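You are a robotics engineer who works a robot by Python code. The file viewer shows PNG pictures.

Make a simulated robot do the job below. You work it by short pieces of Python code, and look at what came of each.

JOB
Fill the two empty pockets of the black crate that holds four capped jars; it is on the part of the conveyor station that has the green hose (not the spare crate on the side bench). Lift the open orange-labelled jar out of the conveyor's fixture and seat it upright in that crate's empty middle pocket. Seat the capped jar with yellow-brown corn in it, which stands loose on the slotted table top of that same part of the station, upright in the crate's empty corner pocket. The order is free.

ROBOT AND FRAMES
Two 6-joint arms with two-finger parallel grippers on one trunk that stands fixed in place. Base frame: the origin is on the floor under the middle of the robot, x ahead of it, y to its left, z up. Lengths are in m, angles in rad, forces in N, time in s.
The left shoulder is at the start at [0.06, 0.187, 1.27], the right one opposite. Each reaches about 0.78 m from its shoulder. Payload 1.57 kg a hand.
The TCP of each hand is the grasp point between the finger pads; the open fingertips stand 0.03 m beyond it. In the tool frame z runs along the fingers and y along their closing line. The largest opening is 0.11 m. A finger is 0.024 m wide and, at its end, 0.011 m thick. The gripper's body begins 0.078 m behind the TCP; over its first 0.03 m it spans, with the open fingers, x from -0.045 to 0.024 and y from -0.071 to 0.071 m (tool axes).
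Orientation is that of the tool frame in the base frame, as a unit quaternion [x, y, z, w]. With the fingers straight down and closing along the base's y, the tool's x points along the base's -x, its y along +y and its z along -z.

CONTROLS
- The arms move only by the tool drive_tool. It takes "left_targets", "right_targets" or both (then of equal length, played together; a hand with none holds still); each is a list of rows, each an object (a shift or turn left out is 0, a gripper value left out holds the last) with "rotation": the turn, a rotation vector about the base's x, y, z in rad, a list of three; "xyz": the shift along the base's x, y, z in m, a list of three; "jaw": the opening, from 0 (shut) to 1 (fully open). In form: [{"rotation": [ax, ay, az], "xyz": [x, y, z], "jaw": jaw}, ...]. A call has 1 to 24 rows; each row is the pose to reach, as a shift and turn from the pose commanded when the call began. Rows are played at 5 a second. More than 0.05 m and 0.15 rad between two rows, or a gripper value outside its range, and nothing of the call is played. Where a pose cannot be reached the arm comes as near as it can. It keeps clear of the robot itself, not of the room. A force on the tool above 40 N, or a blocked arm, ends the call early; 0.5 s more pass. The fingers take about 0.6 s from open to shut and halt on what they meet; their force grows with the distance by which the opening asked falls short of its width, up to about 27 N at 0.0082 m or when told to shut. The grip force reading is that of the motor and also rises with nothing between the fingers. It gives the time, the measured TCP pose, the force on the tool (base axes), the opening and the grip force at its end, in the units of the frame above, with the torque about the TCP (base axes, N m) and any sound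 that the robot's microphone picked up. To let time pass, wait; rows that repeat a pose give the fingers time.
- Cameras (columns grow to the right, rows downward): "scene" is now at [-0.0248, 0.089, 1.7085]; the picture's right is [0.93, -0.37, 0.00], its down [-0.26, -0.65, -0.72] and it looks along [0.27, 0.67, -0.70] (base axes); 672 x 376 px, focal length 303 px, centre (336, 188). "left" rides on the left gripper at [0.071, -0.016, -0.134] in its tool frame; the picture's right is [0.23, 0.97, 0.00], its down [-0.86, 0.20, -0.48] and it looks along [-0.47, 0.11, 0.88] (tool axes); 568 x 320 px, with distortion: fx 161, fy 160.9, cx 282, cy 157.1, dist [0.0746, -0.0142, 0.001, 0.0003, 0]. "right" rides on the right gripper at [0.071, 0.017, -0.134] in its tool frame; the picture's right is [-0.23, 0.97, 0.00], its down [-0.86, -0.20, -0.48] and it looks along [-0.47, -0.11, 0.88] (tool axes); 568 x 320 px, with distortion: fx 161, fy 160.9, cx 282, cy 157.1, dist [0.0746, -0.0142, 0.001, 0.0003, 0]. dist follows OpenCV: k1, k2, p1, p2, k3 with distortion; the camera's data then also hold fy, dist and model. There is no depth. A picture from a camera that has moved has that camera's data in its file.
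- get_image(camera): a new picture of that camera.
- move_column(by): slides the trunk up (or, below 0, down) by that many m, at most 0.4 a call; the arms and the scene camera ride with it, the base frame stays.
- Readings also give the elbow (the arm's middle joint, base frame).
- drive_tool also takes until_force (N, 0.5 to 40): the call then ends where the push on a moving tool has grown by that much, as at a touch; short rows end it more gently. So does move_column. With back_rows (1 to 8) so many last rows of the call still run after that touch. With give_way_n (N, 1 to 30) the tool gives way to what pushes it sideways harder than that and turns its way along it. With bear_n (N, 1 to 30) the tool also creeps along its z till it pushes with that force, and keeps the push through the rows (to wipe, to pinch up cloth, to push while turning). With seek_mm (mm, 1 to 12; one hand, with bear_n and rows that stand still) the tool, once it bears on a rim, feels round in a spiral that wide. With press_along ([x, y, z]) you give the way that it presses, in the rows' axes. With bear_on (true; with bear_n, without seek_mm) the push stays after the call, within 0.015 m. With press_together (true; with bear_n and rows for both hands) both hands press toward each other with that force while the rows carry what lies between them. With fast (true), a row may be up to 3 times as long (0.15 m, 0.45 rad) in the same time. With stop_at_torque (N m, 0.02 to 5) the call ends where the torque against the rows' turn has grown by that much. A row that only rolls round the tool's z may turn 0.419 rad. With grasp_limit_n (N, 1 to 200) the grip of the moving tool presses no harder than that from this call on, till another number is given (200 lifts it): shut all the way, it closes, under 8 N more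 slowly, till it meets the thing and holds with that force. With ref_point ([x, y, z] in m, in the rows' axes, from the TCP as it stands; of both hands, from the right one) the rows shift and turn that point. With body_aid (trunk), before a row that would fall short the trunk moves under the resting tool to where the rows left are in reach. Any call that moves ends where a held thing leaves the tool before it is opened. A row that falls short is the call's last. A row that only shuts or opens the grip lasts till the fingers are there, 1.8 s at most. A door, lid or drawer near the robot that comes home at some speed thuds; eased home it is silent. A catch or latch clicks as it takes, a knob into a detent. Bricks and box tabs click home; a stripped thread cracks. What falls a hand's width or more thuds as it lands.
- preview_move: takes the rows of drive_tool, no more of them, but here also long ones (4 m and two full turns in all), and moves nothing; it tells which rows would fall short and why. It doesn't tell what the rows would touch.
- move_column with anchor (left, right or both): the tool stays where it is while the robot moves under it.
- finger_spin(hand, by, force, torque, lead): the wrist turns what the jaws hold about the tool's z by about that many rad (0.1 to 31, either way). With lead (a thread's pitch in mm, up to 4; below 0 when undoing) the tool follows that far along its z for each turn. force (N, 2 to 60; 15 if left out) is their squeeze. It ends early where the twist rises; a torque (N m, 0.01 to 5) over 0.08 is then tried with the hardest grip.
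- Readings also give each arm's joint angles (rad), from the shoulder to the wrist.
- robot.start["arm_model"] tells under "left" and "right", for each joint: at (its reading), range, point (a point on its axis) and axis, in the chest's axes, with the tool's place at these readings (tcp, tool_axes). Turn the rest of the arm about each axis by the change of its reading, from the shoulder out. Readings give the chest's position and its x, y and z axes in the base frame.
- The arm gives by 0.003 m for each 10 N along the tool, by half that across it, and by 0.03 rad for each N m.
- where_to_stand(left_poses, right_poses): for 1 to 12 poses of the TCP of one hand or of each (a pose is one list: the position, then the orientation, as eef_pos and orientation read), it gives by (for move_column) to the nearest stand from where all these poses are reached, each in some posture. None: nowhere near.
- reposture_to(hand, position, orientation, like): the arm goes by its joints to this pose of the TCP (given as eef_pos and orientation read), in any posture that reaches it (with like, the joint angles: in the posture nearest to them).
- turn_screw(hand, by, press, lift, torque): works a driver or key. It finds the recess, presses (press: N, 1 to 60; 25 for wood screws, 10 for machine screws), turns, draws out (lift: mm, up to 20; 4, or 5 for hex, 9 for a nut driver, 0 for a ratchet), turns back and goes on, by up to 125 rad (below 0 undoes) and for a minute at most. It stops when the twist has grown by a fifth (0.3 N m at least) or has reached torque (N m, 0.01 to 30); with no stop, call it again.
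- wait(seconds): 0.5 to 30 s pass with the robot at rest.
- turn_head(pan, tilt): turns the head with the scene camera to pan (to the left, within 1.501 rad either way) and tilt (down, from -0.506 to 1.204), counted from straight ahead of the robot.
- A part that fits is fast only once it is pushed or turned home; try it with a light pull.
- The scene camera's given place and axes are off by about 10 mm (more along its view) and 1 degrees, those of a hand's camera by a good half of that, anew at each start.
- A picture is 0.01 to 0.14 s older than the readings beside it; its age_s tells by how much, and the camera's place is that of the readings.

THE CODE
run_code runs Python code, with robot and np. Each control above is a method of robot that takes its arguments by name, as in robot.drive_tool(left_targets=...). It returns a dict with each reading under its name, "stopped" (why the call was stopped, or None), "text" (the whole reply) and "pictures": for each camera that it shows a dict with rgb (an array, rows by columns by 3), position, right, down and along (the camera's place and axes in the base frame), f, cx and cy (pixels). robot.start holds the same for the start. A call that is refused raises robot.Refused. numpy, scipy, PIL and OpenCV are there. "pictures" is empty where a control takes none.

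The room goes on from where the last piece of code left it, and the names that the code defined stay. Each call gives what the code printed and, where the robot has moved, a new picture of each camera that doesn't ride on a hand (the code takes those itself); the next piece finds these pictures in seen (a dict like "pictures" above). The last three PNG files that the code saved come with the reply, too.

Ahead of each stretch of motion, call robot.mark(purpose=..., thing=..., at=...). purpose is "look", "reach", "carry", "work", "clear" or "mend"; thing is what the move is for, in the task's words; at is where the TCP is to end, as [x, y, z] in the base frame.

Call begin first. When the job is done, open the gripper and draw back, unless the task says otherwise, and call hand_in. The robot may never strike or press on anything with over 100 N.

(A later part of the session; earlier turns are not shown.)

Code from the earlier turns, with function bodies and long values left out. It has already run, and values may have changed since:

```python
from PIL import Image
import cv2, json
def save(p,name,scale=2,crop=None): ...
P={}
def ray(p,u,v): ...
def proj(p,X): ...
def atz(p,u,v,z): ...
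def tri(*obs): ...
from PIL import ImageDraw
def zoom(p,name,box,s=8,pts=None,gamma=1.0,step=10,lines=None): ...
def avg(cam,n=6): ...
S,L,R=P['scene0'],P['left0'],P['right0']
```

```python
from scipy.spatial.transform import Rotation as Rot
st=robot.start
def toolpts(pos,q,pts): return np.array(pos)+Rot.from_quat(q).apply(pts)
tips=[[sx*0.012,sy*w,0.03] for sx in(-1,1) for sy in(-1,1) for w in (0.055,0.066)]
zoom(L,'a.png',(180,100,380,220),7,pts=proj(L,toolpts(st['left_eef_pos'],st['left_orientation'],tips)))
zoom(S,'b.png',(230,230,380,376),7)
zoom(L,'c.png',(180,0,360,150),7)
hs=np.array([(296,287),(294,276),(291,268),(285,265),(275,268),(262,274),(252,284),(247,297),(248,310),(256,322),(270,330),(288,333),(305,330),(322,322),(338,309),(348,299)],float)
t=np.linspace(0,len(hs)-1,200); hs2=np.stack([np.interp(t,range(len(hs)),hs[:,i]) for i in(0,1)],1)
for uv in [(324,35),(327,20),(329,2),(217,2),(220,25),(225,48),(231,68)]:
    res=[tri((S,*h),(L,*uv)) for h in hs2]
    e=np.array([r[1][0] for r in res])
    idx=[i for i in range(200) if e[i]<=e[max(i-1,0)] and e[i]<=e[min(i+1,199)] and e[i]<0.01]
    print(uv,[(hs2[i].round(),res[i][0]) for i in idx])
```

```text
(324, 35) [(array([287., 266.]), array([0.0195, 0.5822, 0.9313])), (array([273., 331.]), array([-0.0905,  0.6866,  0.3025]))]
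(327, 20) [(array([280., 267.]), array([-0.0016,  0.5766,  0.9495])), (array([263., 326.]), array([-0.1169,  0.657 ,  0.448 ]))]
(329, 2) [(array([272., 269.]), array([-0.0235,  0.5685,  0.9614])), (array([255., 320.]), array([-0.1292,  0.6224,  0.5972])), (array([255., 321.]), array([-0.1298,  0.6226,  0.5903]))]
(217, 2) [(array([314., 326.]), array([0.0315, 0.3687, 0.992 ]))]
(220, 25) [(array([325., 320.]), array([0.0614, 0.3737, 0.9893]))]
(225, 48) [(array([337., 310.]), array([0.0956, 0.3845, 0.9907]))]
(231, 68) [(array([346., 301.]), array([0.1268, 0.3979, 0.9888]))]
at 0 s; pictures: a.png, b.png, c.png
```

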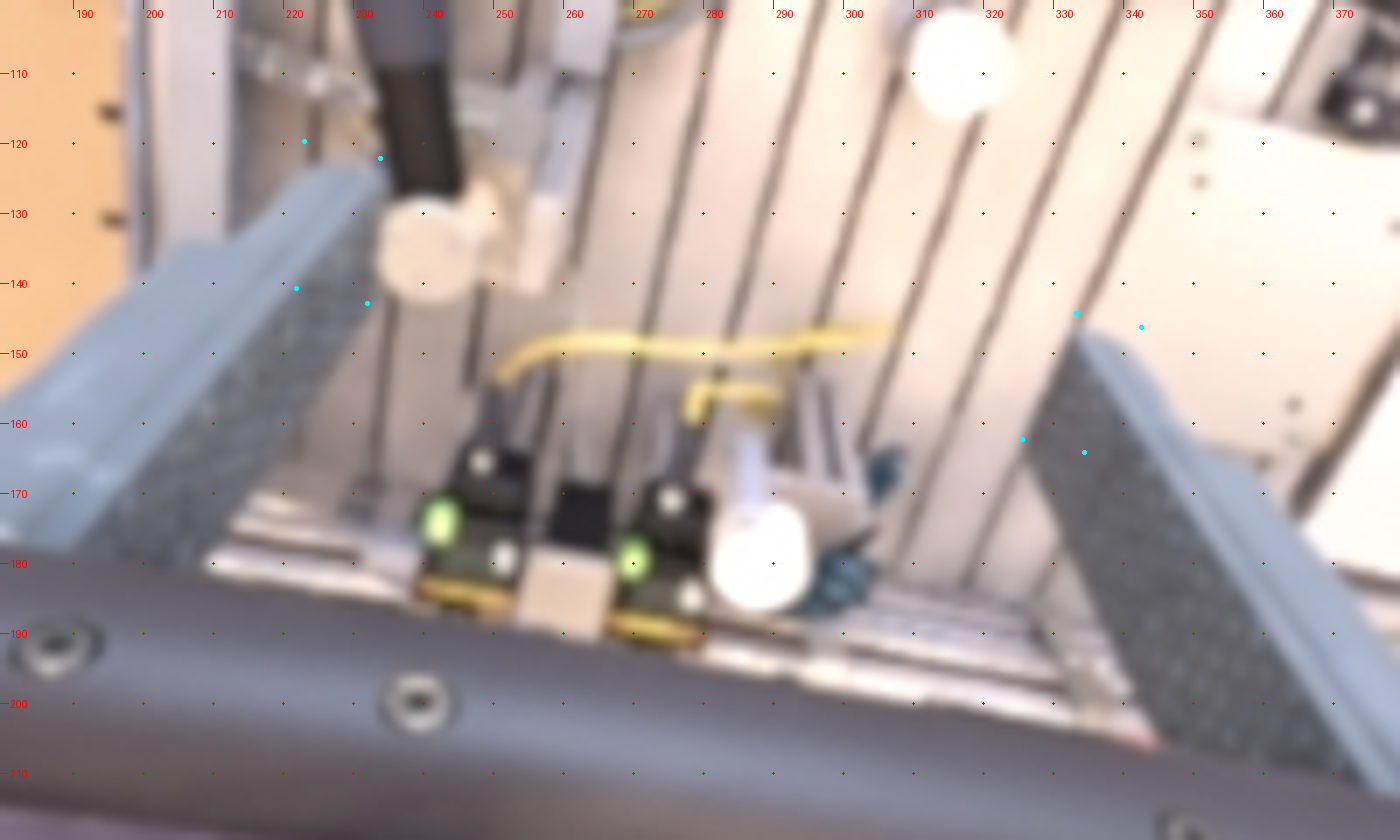

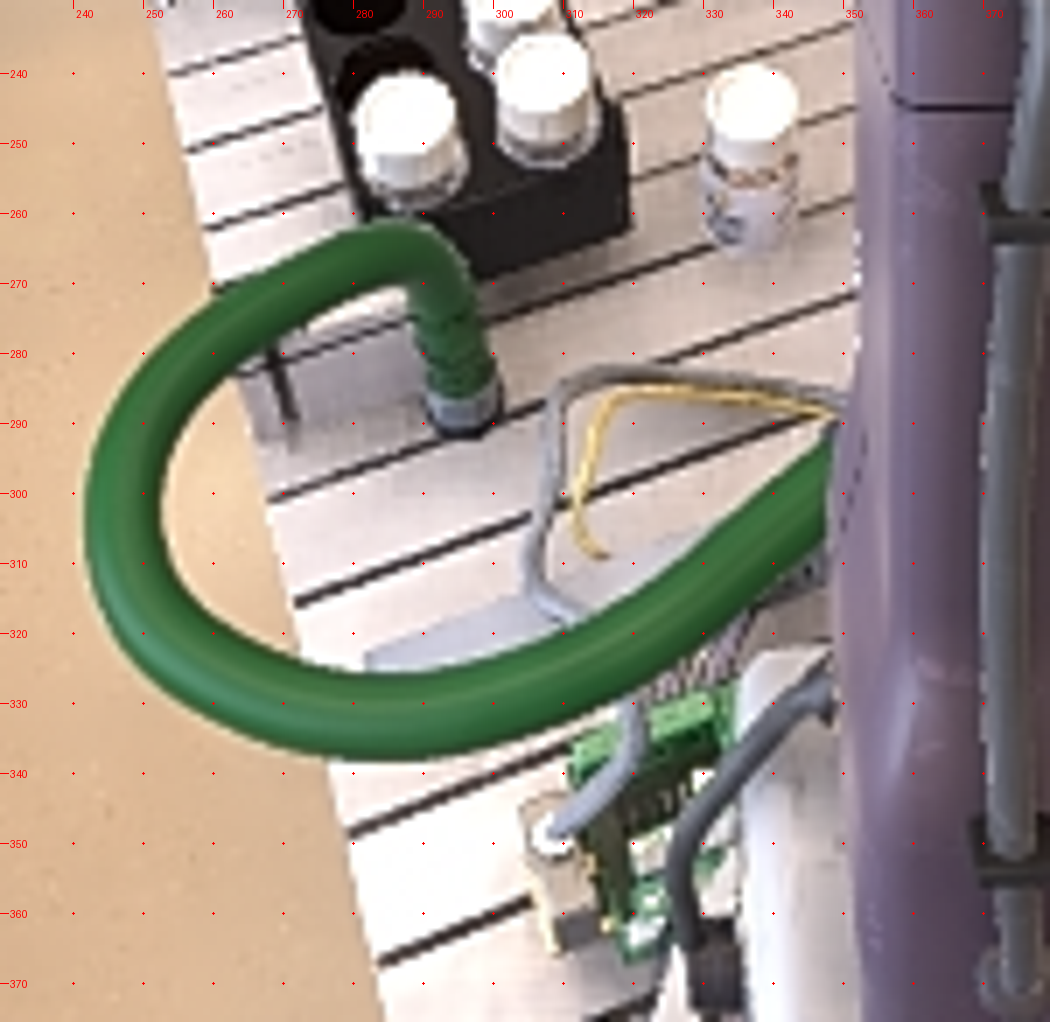

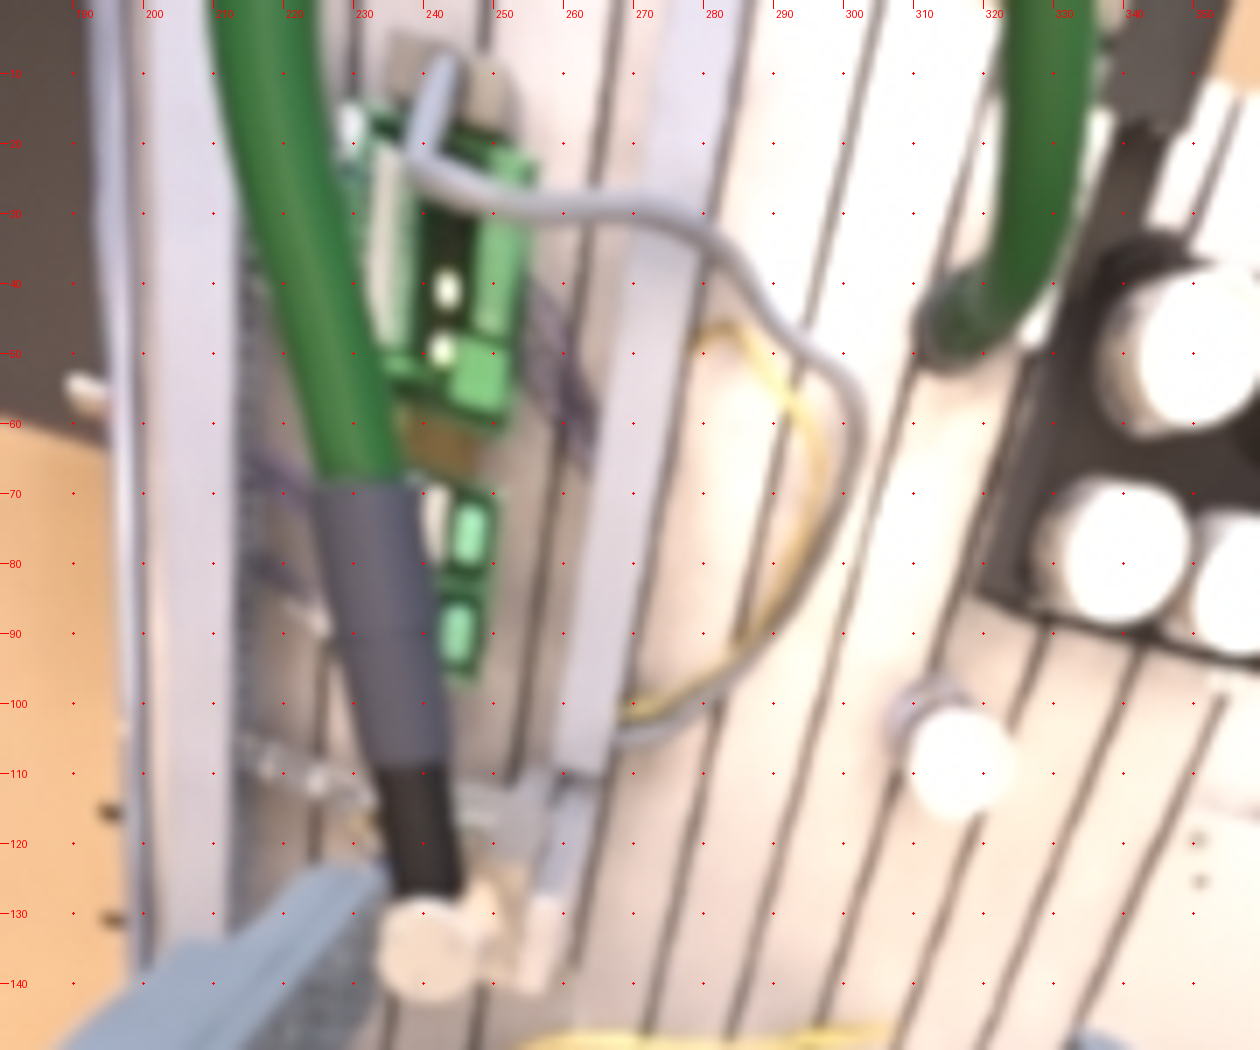

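```python
cur=np.array(st['left_eef_pos'])
def row(p,yaw,jaw=None):
    d={'xyz':list(map(float,np.array(p)-cur)),'rotation':[0,0,float(yaw)]}
    if jaw is not None: d['jaw']=jaw
    return d
Y=np.pi/2
r=robot.preview_move(left_targets=[row((0.188,0.63,1.03),Y),row((0.188,0.63,0.87),Y),row((0.188,0.63,1.05),Y),row((0.036,0.745,1.05),Y),row((0.036,0.745,0.91),Y),row((0.036,0.745,1.05),Y),row((0.477,0.464,1.13),Y),row((0.477,0.464,1.01),Y)])
print(r['text'])
q=list((Rot.from_rotvec([0,0,Y])*Rot.from_quat([0,1,0,0])).as_quat())
print(q)
r=robot.where_to_stand(left_poses=[[0.188,0.63,0.87]+q,[0.036,0.745,0.91]+q,[0.036,0.745,1.05]+q,[0.477,0.464,1.15]+q,[0.477,0.464,1.0]+q])
print(r['text'])
```

```text
left hand would fall short: row 4, 5, 6 (row 4: the arm is stretched; short by 0.025 m and 0.0 rad; another posture of the arm reaches the last pose; with body_aid the robot looks for a place from which the rows are in reach)
[np.float64(-0.7071067811865475), np.float64(0.7071067811865476), np.float64(0.0), np.float64(0.0)]
by: None
at 0 s; pictures: scene
```

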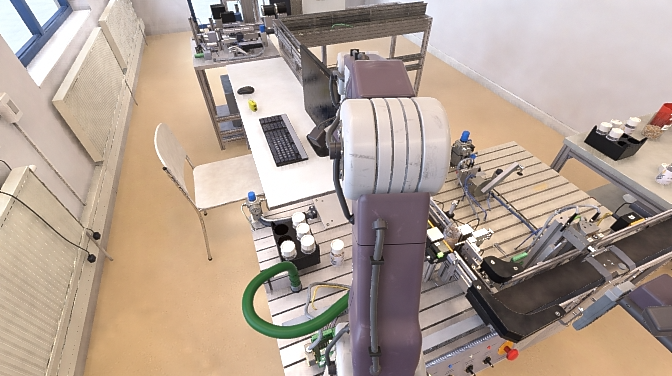

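```python
b=atz(L,262.5,111.5,0.80);print('post base',b)
for z in (0.9,0.93,0.96,0.99,1.02): print(z,atz(L,257,128,z).round(3),atz(L,258,141,z).round(3),atz(L,240,135,z).round(3))
R0=Rot.from_quat([0,1,0,0])
def ori(yaw_deg,lean_deg):
    # lean: fingertips away from the camera side
    return Rot.from_euler('z',yaw_deg,degrees=True)*Rot.from_euler('y',-lean_deg,degrees=True)*R0
print(ori(90,20).as_matrix().round(2))
Rc=Rot.from_quat(st['left_orientation'])
def row(p,Rt,jaw=None):
    d={'xyz':list(map(float,np.array(p)-cur)),'rotation':list(map(float,(Rt*Rc.inv()).as_rotvec()))}
    if jaw is not None: d['jaw']=jaw
    return d
for lean in (10,15,20):
  O=ori(90,lean)
  for tgt in [(0.036,0.742,0.94),(0.036,0.76,0.90)]:
    r=robot.preview_move(left_targets=[row((0.188,0.63,1.03),O),row((0.188,0.63,0.88),O),row((0.188,0.63,1.05),O),row((tgt[0],tgt[1],1.05),O),row(tgt,O)])
    print(lean,tgt,r['text'])
zoom(S,'a.png',(572,90,672,190),10,gamma=0.6)
zoom(S,'b.png',(260,200,350,280),12,gamma=0.55)
```

```text
post base [0.24823304 0.4661467  0.8       ]
0.9 [0.278 0.464 0.9  ] [0.321 0.474 0.9  ] [0.314 0.415 0.9  ]
0.93 [0.267 0.467 0.93 ] [0.308 0.476 0.93 ] [0.301 0.42  0.93 ]
0.96 [0.256 0.469 0.96 ] [0.294 0.478 0.96 ] [0.288 0.426 0.96 ]
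0.99 [0.245 0.472 0.99 ] [0.281 0.48  0.99 ] [0.275 0.431 0.99 ]
1.02 [0.235 0.474 1.02 ] [0.267 0.482 1.02 ] [0.262 0.437 1.02 ]
[[-0.   -1.    0.  ]
 [-0.94  0.    0.34]
 [-0.34 -0.   -0.94]]
10 (0.036, 0.742, 0.94) every row is in reach
10 (0.036, 0.76, 0.9) left hand would fall short: row 5 (row 5: the arm is stretched; short by 0.01 m and 0.0 rad; the last pose is in reach with the trunk moved by -0.05 m; with body_aid the robot looks for a place from which the rows are in reach)
15 (0.036, 0.742, 0.94) every row is in reach
15 (0.036, 0.76, 0.9) every row is in reach
20 (0.036, 0.742, 0.94) every row is in reach
20 (0.036, 0.76, 0.9) every row is in reach
at 0 s; pictures: scene, a.png, b.png
```

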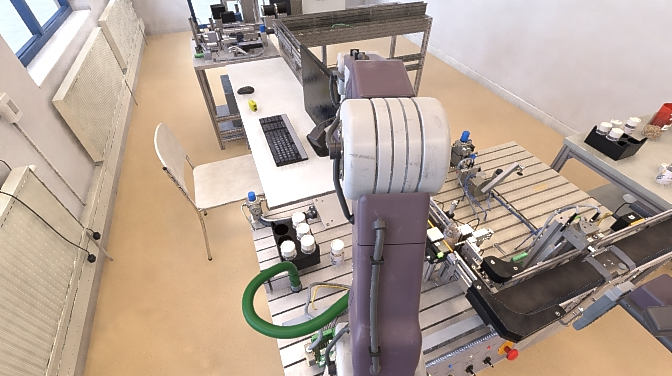

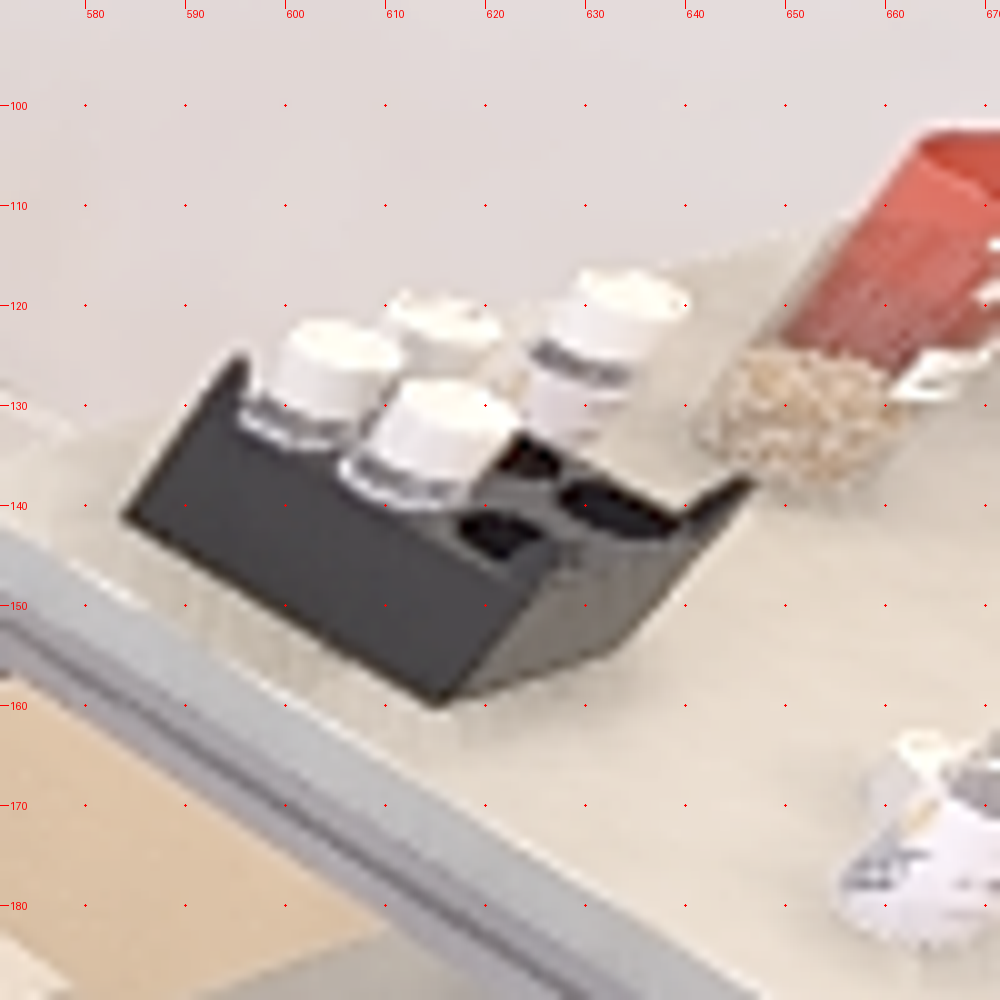

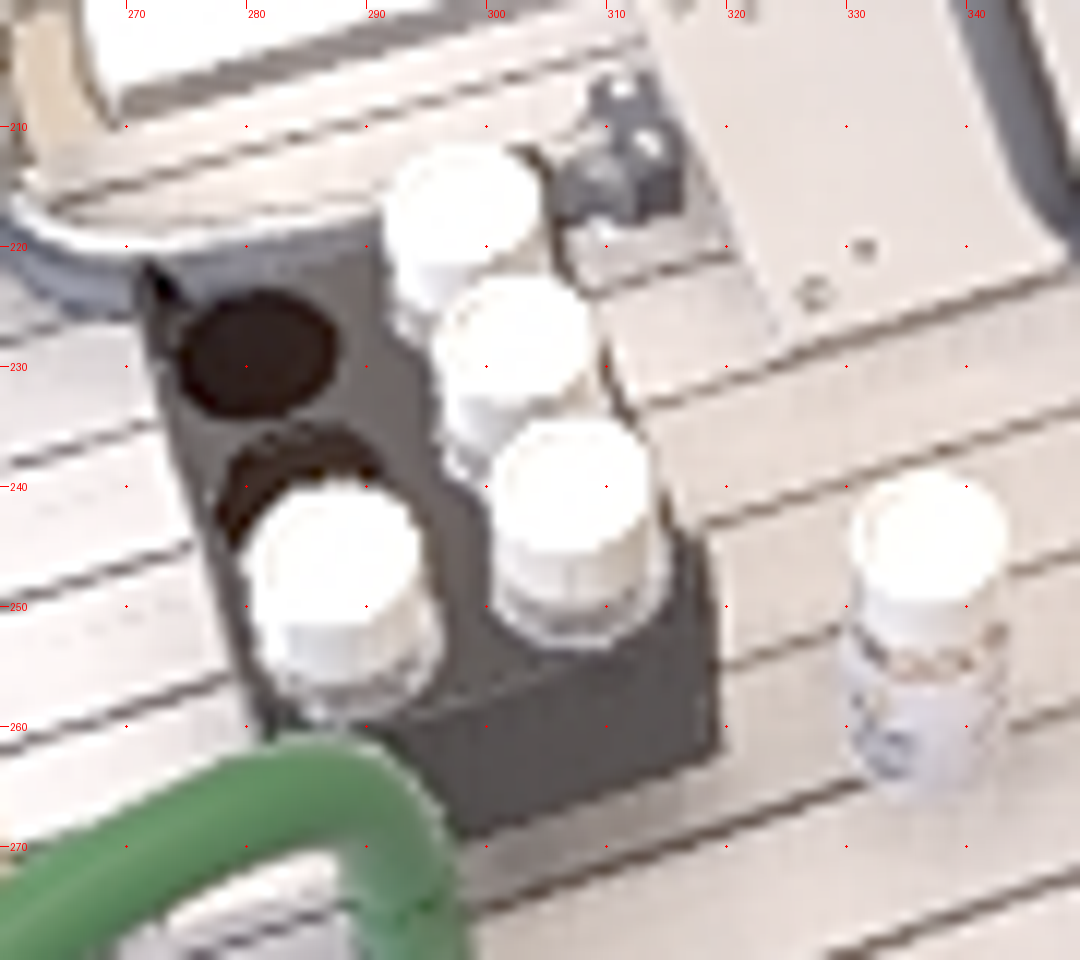

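```python
from scipy.spatial.transform import Slerp
from scipy.interpolate import CubicSpline
CMD={'p':np.array(st['left_eef_pos']),'R':Rot.from_quat(st['left_orientation']),'jaw':1.0}
def brief(r):
    print({k:r.get(k) for k in ['stopped','t','left_eef_pos','left_orientation','left_force','left_ft_torque','left_width','left_grasp_force','left_joint angles','chest position']})
    for l in r['text'].split('\n'):
        if not l.startswith(('left_','right_','t:','trunk','chest','head')): print('  >',l)
def plan(p1,R1=None,jaw=None,n=8,ctrl=None,ease=0.7):
    p0,R0_,j0=CMD['p'],CMD['R'],CMD['jaw']
    R1=R0_ if R1 is None else R1
    rv=(R1*R0_.inv()).as_rotvec()
    pts=np.array([p0]+(list(ctrl) if ctrl is not None else [])+[p1],float)
    from math import comb
    u=np.linspace(0,1,400);m=len(pts)-1
    C=sum(comb(m,i)*(u**i*(1-u)**(m-i))[:,None]*pts[i] for i in range(m+1))
    s=np.r_[0,np.cumsum(np.linalg.norm(np.diff(C,axis=0),axis=1))]; s=s/max(s[-1],1e-9)
    rows=[]
    for k in range(1,n+1):
        t=k/n; f=(1-ease)*t+ease*(1-np.cos(np.pi*t))/2
        p=np.array([np.interp(f,s,C[:,i]) for i in range(3)])
        d={'xyz':[float(x) for x in p-p0],'rotation':[float(x) for x in rv*f]}
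        if jaw is not None: d['jaw']=float(j0+(jaw-j0)*f)
        rows.append(d)
    return rows,R1
def go(p1,R1=None,jaw=None,n=8,ctrl=None,ease=0.7,**kw):
    global last
    rows,R1=plan(p1,R1,jaw,n,ctrl,ease)
    r=robot.drive_tool(left_targets=rows,**kw); last=r
    if r['stopped']:
        CMD['p']=np.array(r['left_eef_pos']);CMD['R']=Rot.from_quat(r['left_orientation'])
    else:
        CMD['p']=np.array(p1,float);CMD['R']=R1
    if jaw is not None: CMD['jaw']=jaw
    brief(r); return r
def snap(tag,cams=('left','scene')):
    for c in cams:
        p=avg(c); p['tcp']=np.array(last['left_eef_pos']);p['q']=np.array(last['left_orientation']);p['w']=last['left_width']; P[c+tag]=p
P['left0'].update(tcp=np.array(st['left_eef_pos']),q=np.array(st['left_orientation']),w=0.1098)
robot.mark(purpose='reach',thing='capped jar with yellow-brown corn',at=[0.188,0.63,0.89])
go((0.188,0.612,1.02),ori(90,15),jaw=0.7,n=16)
snap('1')
save(P['left1'],'a.png',2.5);save(P['scene1'],'b.png',2.5)
```

```text
{'stopped': None, 't': 4.4, 'left_eef_pos': [0.1863, 0.6097, 1.0215], 'left_orientation': [-0.701, 0.701, 0.092, 0.092], 'left_force': [-0.8, 0.8, -0.5], 'left_ft_torque': [-0.04, -0.03, -0.01], 'left_width': 0.0781, 'left_grasp_force': 0.0, 'left_joint angles': [1.232, 0.757, 0.0, 1.836, -0.291, 0.312, 0.607], 'chest position': [0.0014, 0.0025, 1.2701]}
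  > left joints allow a turn about the tool's z of: [3.665, -2.443]
at 4 s; pictures: scene, a.png, b.png
```

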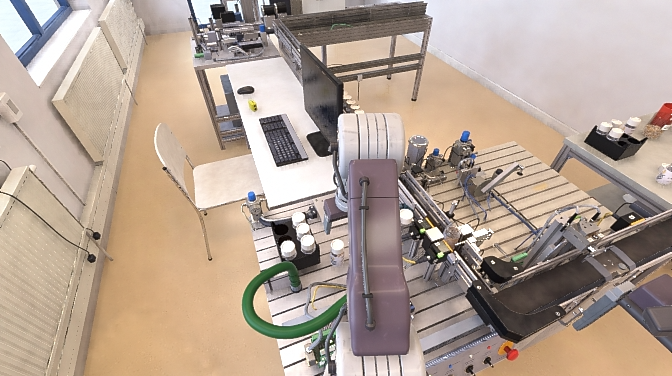

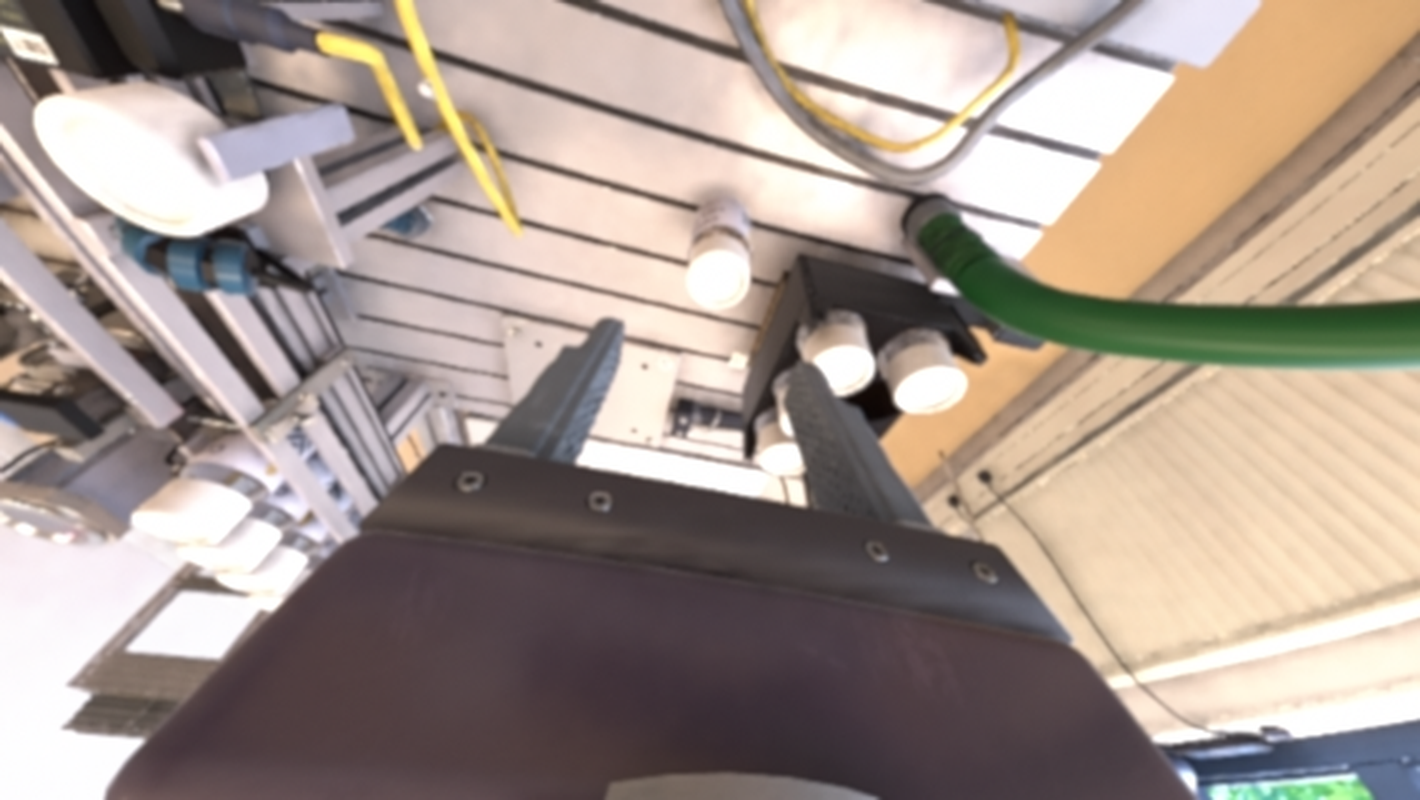

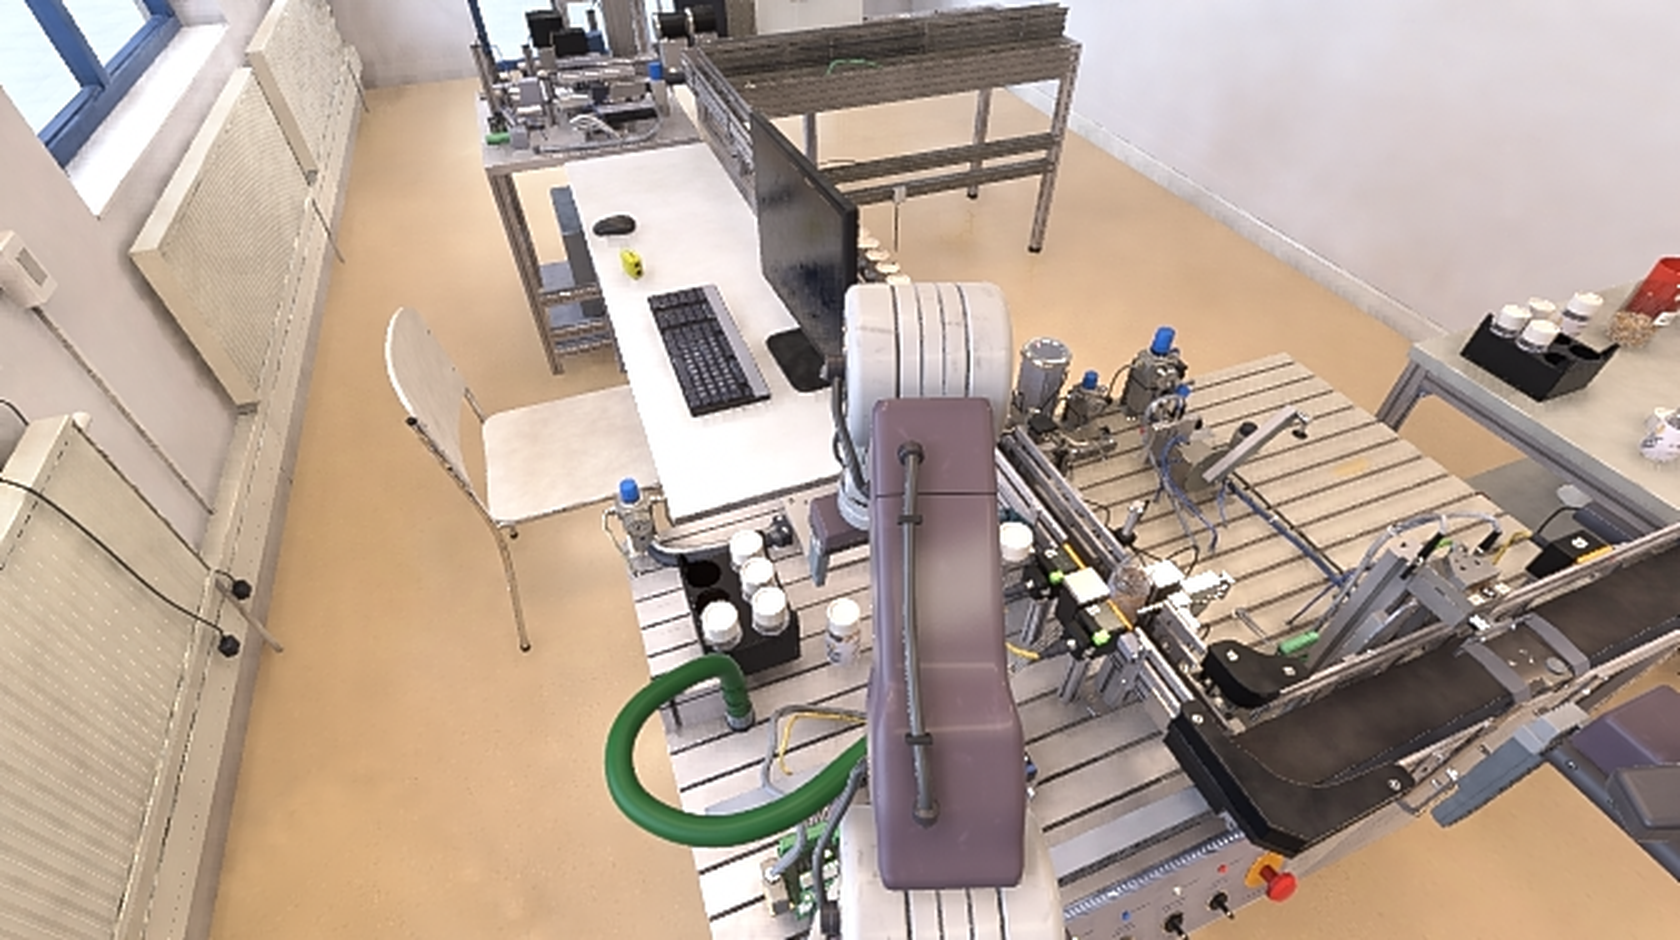

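```python
L1=P['left1'];S1=P['scene1']
print({k:v for k,v in L1.items() if k!='rgb'});print({k:v for k,v in S1.items() if k!='rgb'})
zoom(L1,'a.png',(260,60,420,200),8)
zoom(L1,'b.png',(180,60,320,200),8,gamma=1.6)
zoom(L,'c.png',(330,90,420,180),11,gamma=2.0)
```

```text
{'position': array([0.2041, 0.5074, 1.1315]), 'right': array([-0.9742, -0.2188, -0.0564]), 'down': array([-0.1975,  0.7039,  0.6823]), 'along': array([-0.1096,  0.6758, -0.7289]), 'f': 161.0, 'cx': 282.0, 'cy': 157.1, 'fy': 160.9, 'dist': array([ 0.0746, -0.0142,  0.001 ,  0.0003,  0.    ]), 'model': 'radial', 'age_s': 0.111, 'tcp': array([0.1863, 0.6097, 1.0215]), 'q': array([-0.701,  0.701,  0.092,  0.092]), 'w': 0.0781}
{'position': array([-0.0246,  0.0895,  1.7084]), 'right': array([ 9.286e-01, -3.711e-01,  2.000e-04]), 'down': array([-0.2585, -0.6472, -0.7171]), 'along': array([ 0.2663,  0.6659, -0.6969]), 'f': 303.3, 'cx': 336.0, 'cy': 188.0, 'age_s': 0.109, 'tcp': array([0.1863, 0.6097, 1.0215]), 'q': array([-0.701,  0.701,  0.092,  0.092]), 'w': 0.0781}
at 4 s; pictures: a.png, b.png, c.png
```

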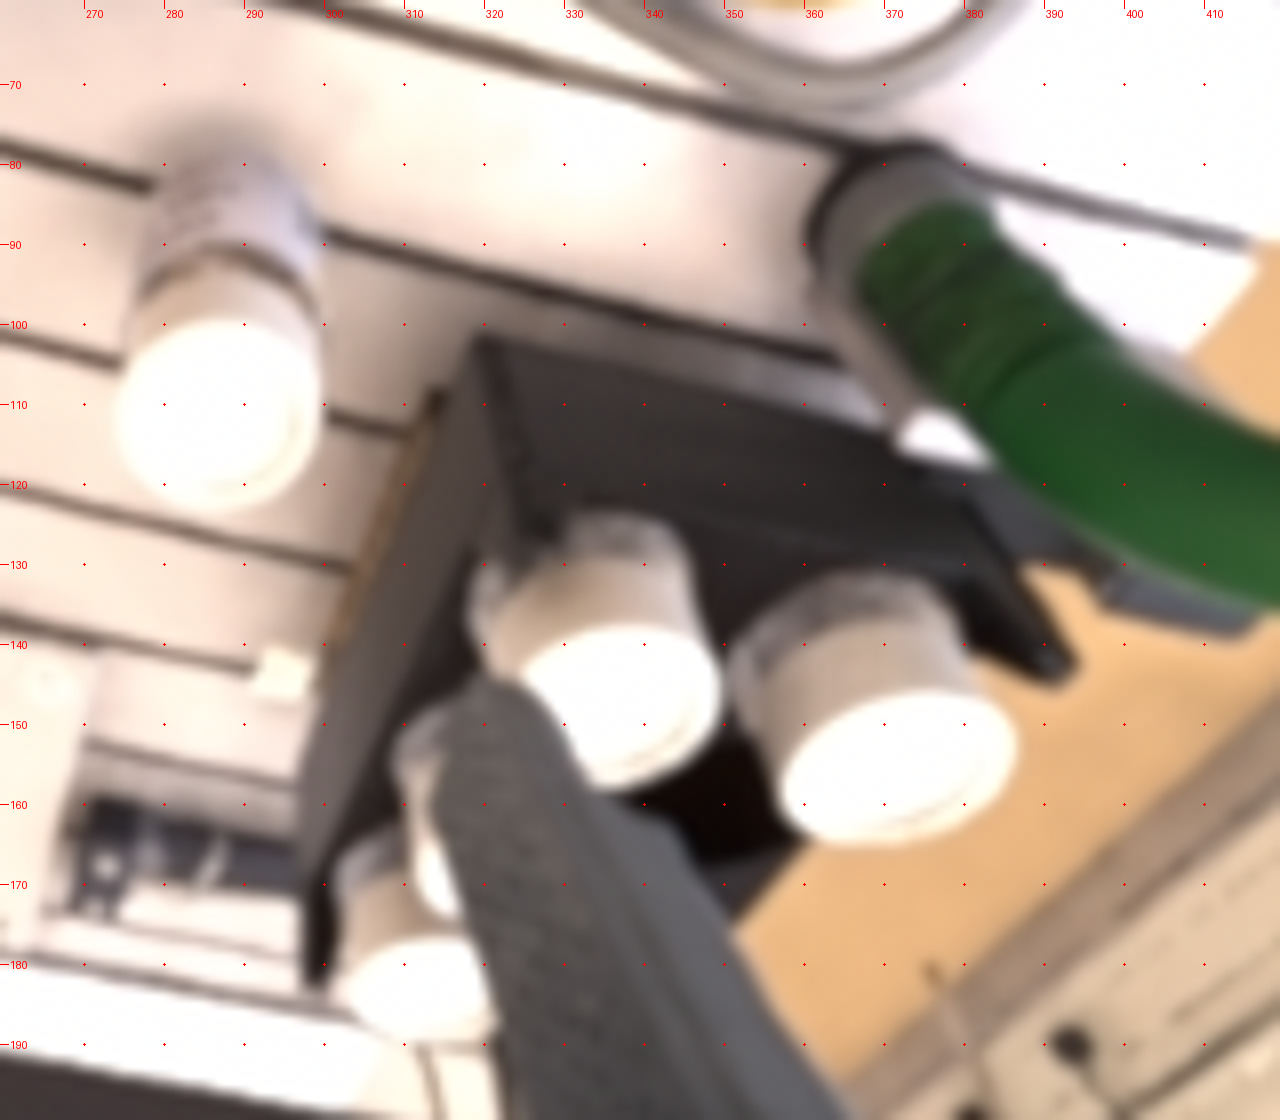

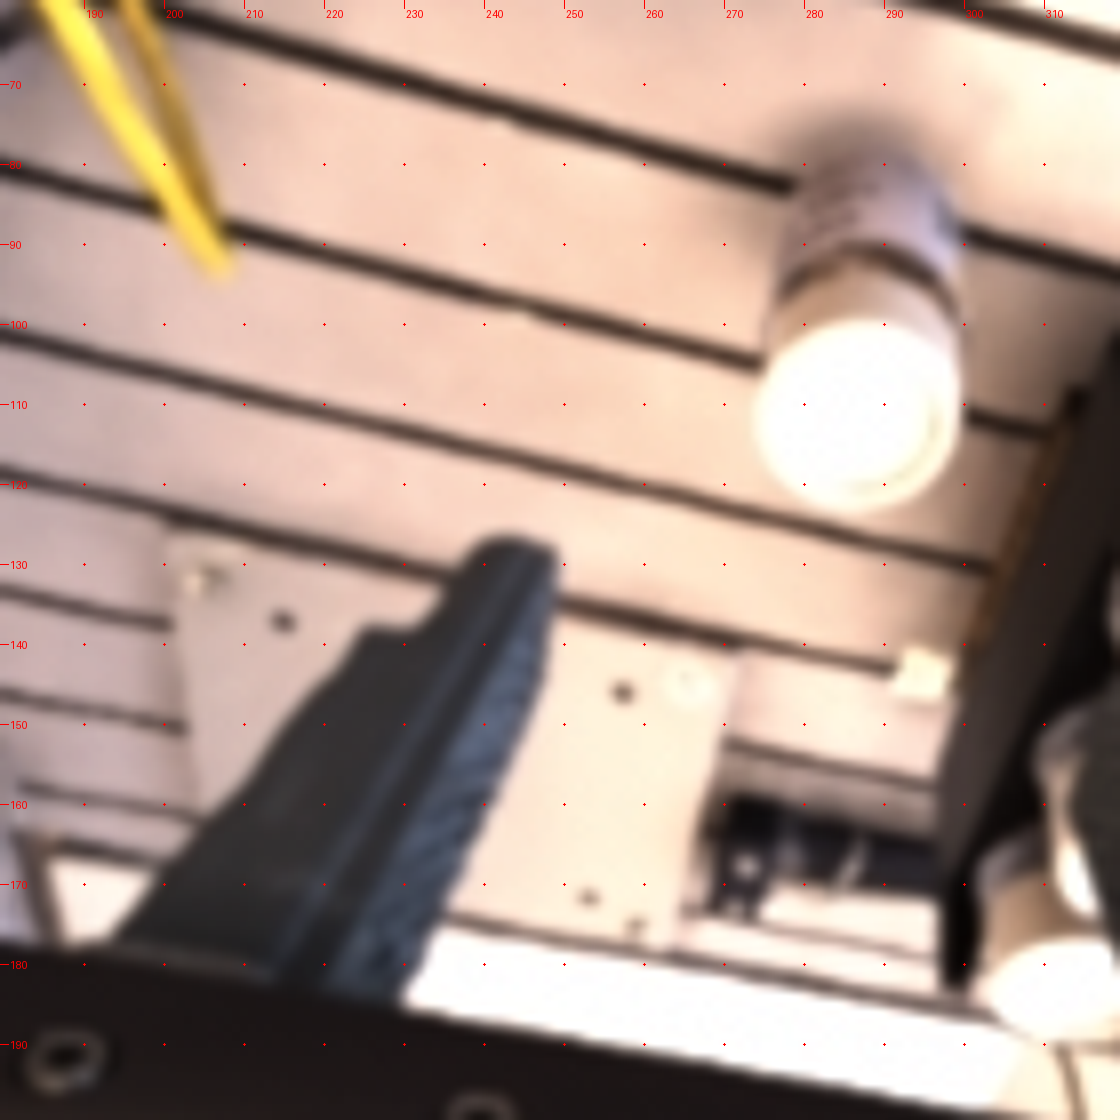

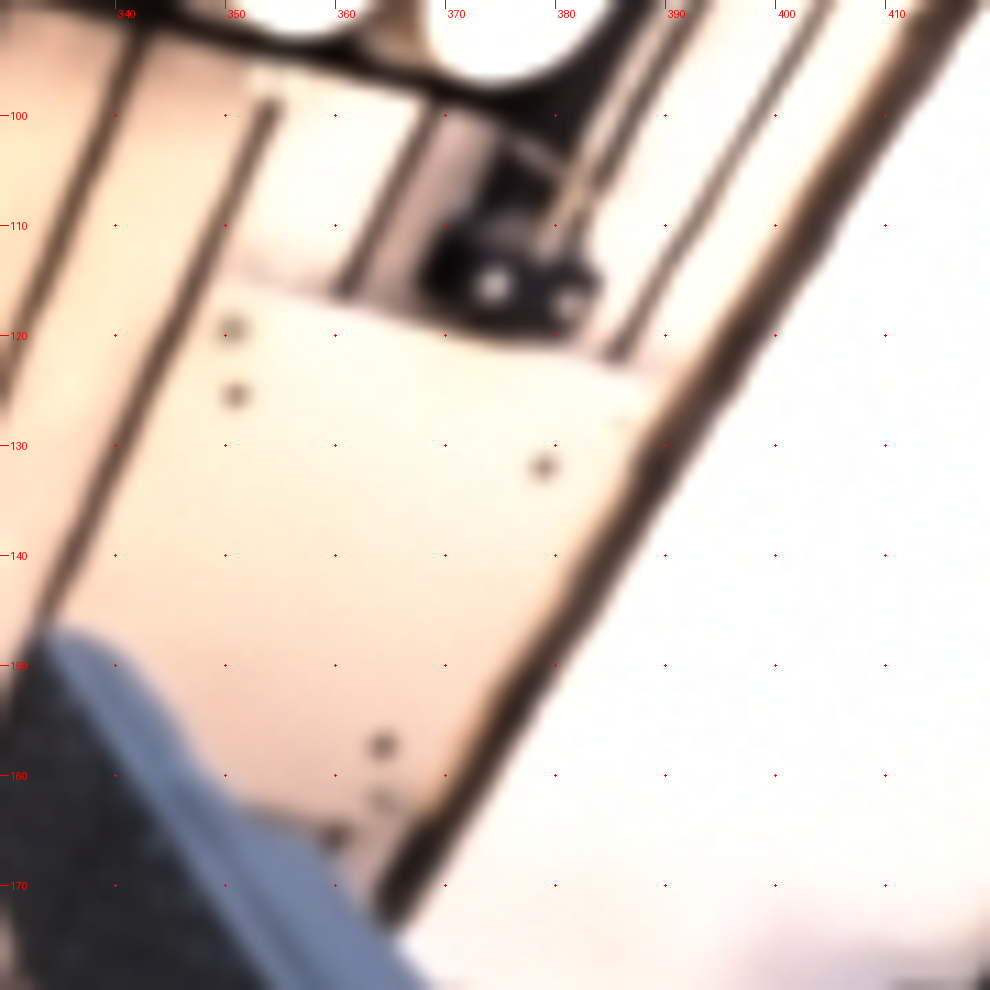

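```python
from scipy.optimize import least_squares
from scipy import ndimage as ndi
def camM(p):
    M=np.stack([p['right'],p['down'],p['along']],1); U,_,V=np.linalg.svd(M); return U@V
def corrected(p,m,e=None):
    M=camM(p); q=dict(p)
    pos=np.array(p['position'])+M@m[:3]; M2=M@Rot.from_rotvec(m[3:]).as_matrix()
    if e is not None:
        pos=pos+e[:3]; M2=Rot.from_rotvec(e[3:]).as_matrix()@M2
    q.update(position=pos,right=M2[:,0],down=M2[:,1],along=M2[:,2]); return q
def proj(p,X):
    X=np.atleast_2d(X)-np.array(p['position'])
    z=X@p['along'];x=X@p['right']/z;y=X@p['down']/z
    if 'dist' in p:
        k1,k2,p1,p2,k3=p['dist'];r2=x*x+y*y;k=1+k1*r2+k2*r2*r2
        x,y=x*k+2*p1*x*y+p2*(r2+2*x*x),y*k+p1*(r2+2*y*y)+2*p2*x*y
        return np.stack([x*p['f']+p['cx'],y*p['fy']+p['cy']],1)
    return np.stack([x*p['f']+p['cx'],y*p['f']+p['cy']],1)
OBS={
'loose':{'scene0':(337,244),'left0':(317,108.7),'left1':(286.7,111.6)},
'A':{'scene0':(287.7,245.5),'left0':(352.3,49.5),'left1':(371.6,155.6)},
'B':{'scene0':(307.3,239.6),'left0':(341,78.7),'left1':(337,148)},
'C':{'scene0':(302.6,227.5),'left0':(359.2,83.5)},
'D':{'scene0':(298.2,216.3),'left0':(377.3,88),'left1':(313,183.2)},
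'pc':{'scene0':(281,229),'left0':(382.7,60)},
's1':{'scene0':(327.4,224),'left0':(350.7,119.4),'left1':(265.3,145)},
'h1':{'scene0':(331.5,220.3),'left0':(351,125.4),'left1':(257.3,146)},
'h2':{'scene0':(322,200.4),'left0':(379,132),'left1':(253,171.6)},
's2':{'scene0':(316.2,199.6),'left0':(386,128),'left1':(259,175.4)},
'k1':{'scene0':(313.5,211.3),'left0':(374.4,115.4),'left1':(272.8,167.8)},
'k2':{'scene0':(311.4,206.6),'left0':(381.3,117),'left1':(271.3,173.3)},
'cb':{'scene0':(319.5,262),'left0':(318.5,84.5),'left1':(319,101.3)},
'horn':{'scene0':(271.5,221),'left0':(405,48.5)},
'led1':{'scene0':(440,254.3),'left0':(242.3,174),'right0':(450.5,67)},
'led2':{'left0':(270,179.6),'right0':(504,53.5),'scene1':(422.3,231)},
'blk':{'scene0':(434.7,233.6),'left0':(259.8,184.3),'right0':(487,69.3)},
'blk2':{'scene0':(464.3,229),'right0':(463.3,116.7)},
'post':{'scene0':(454.2,201.8),'right0':(530.5,113.5)},
'tag1':{'scene0':(436.6,243.3),'left0':(251.3,179),'right0':(469,68.5)},
'scr':{'scene0':(492.3,261.7),'right0':(406,127.3)},
}
CAMS=['scene','left','right']
def camof(n): return [c for c in CAMS if n.startswith(c)][0]
SIG={'scene':(0.008,0.012),'left':(0.004,0.007),'right':(0.004,0.007)}
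def ba(extra=None,x_extra=(),verbose=True):
    global PC,PT,MT,XE
    names=list(OBS);ims=sorted(P)
    X0=np.array([tri(*[(P[i],*uv) for i,uv in OBS[n].items()])[0] for n in names])
    def unpack(x):
        m={c:x[6*i:6*i+6] for i,c in enumerate(CAMS)}
        e={n:x[18+6*i:24+6*i] for i,n in enumerate(ims)}
        k=18+6*len(ims)
        X=dict(zip(names,x[k:k+3*len(names)].reshape(-1,3)))
        pc={n:corrected(P[n],m[camof(n)],e[n]) for n in ims}
        return m,e,X,pc,x[k+3*len(names):]
    def f(x):
        m,e,X,pc,xe=unpack(x);r=[]
        for c in CAMS: r+=[m[c][:3]/SIG[c][0],m[c][3:]/SIG[c][1]]
        for n in ims: r+=[e[n][:3]/0.0003,e[n][3:]/0.001]
        for i in ims:
            nn=[n for n in names if i in OBS[n]]
            if nn: r.append(((proj(pc[i],np.array([X[n] for n in nn]))-np.array([OBS[n][i] for n in nn]))/0.4).ravel())
        if extra: r+=extra(m,X,pc,xe)
        return np.concatenate([np.atleast_1d(a) for a in r])
    x0=np.r_[np.zeros(18+6*len(ims)),X0.ravel(),x_extra]
    s=least_squares(f,x0,loss='soft_l1',f_scale=2,x_scale=0.01)
    MT,e,PT,PC,XE=unpack(s.x)
    sd=np.sqrt(np.diag(np.linalg.pinv(s.jac.T@s.jac)));k=18+6*len(ims)
    if verbose:
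        print('cost',s.cost,len(s.fun))
        for i,c in enumerate(CAMS): print(c,MT[c].round(4),sd[6*i:6*i+6].round(4))
        for j,n in enumerate(names): print(n,PT[n].round(4),sd[k+3*j:k+3*j+3].round(4),[float(np.linalg.norm(proj(PC[i],PT[n])[0]-uv).round(1)) for i,uv in OBS[n].items()])
        print('extra',XE.round(4),sd[k+3*len(names):].round(4))
def ex(m,X,pc,xe):
    zs=np.array([X[n][2] for n in 'ABCD']);zp=np.array([X[n][2] for n in ('h1','h2')])
    return [(zs-zs.mean())/0.001,(zp-zp.mean())/0.0005]
ba(ex)
```

```text
cost 15.927779555957159 168
scene [-0.0123 -0.0001  0.0031 -0.0042 -0.002  -0.0029] [0.0056 0.0046 0.0052 0.0043 0.0056 0.0055]
left [-0.0013 -0.0014 -0.0031 -0.0043  0.002  -0.0004] [0.0017 0.0026 0.0031 0.0046 0.0043 0.0048]
right [ 0.0017  0.0043  0.0043 -0.005  -0.0049  0.0061] [0.0035 0.0037 0.0041 0.0064 0.0066 0.0059]
loose [0.1824 0.6352 0.8792] [0.0012 0.0024 0.0065] [0.1, 0.3, 0.2]
A [0.0273 0.6587 0.9201] [0.002  0.0016 0.0045] [0.1, 0.3, 0.2]
B [0.0897 0.6579 0.9204] [0.0017 0.0017 0.0046] [0.3, 0.4, 0.4]
C [0.0909 0.7097 0.9199] [0.0018 0.0021 0.0047] [0.0, 0.0]
D [0.0919 0.7613 0.9191] [0.0018 0.0024 0.0046] [0.2, 0.3, 0.5]
pc [0.027  0.7587 0.8833] [0.0023 0.0042 0.0075] [0.2, 0.1]
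s1 [0.207  0.794  0.7879] [0.0017 0.005  0.0084] [0.2, 0.2, 0.2]
h1 [0.2288 0.807  0.7844] [0.0017 0.0049 0.008 ] [0.2, 0.2, 0.1]
h2 [0.2299 0.9213 0.7844] [0.0021 0.0062 0.008 ] [0.2, 0.0, 0.2]
s2 [0.2094 0.9396 0.7806] [0.0023 0.0069 0.0085] [0.2, 0.4, 0.4]
k1 [0.1724 0.8578 0.8084] [0.0019 0.0051 0.0073] [0.0, 0.1, 0.1]
k2 [0.1724 0.8838 0.8085] [0.002  0.0054 0.0074] [0.1, 0.1, 0.0]
cb [0.1189 0.6314 0.8138] [0.0017 0.0019 0.0063] [0.3, 0.5, 0.2]
horn [0.0012 0.7793 0.9164] [0.0026 0.0048 0.0077] [0.7, 0.3]
led1 [0.4288 0.4447 0.9498] [0.003  0.0021 0.0061] [0.2, 0.1, 0.2]
led2 [0.4288 0.5382 0.9516] [0.0033 0.0025 0.0063] [0.2, 0.1, 0.3]
blk [0.4505 0.5079 0.96  ] [0.0033 0.0024 0.0062] [0.5, 0.2, 0.3]
blk2 [0.5477 0.4894 0.961 ] [0.0047 0.004  0.0073] [0.3, 0.2]
post [0.5435 0.5582 1.0165] [0.0046 0.0042 0.0064] [0.1, 0.1]
tag1 [0.4402 0.4779 0.954 ] [0.0032 0.0022 0.0061] [0.3, 0.3, 0.1]
scr [0.542  0.3637 0.9649] [0.0048 0.0036 0.0078] [0.0, 0.0]
extra [] []
at 4 s; pictures: none, as the robot has not moved
```

```python
def ortho(p,z,box,res=0.001):
    x0,x1,y0,y1=box
    xs=np.arange(x0,x1,res);ys=np.arange(y1,y0,-res)
    G=np.stack(list(np.meshgrid(xs,ys))+[np.full((len(ys),len(xs)),z)],-1).reshape(-1,3)
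    uv=proj(p,G).reshape(len(ys),len(xs),2).astype(np.float32)
    D=G-p['position']; bad=((D@p['along'])/np.linalg.norm(D,axis=1)<0.45).reshape(len(ys),len(xs)); uv[bad]=-10
    return cv2.remap(p['rgb'],uv[...,0],uv[...,1],cv2.INTER_CUBIC)
box=(-0.1,0.45,0.35,1.0)
Image.fromarray(np.hstack([ortho(PC[n],0.778,box) for n in('scene0','left0','left1')])).save('a.png')
zoom(S1,'b.png',(310,190,370,250),16,pts=proj(PC['scene1'],toolpts(L1['tcp'],L1['q'],[[sx*0.012,sy*w,0.03] for sx in(-1,1) for sy in(-1,1) for w in (0.039,0.05)])))
zoom(L1,'c.png',(220,110,350,200),10,gamma=0.7,pts=proj(PC['left1'],toolpts(L1['tcp'],L1['q'],[[sx*0.012,sy*w,z] for sx in(-1,1) for sy in(-1,1) for w in (0.039,0.05) for z in (0.03,0,-0.03)])))
```

```text
at 4 s; pictures: a.png, b.png, c.png
```

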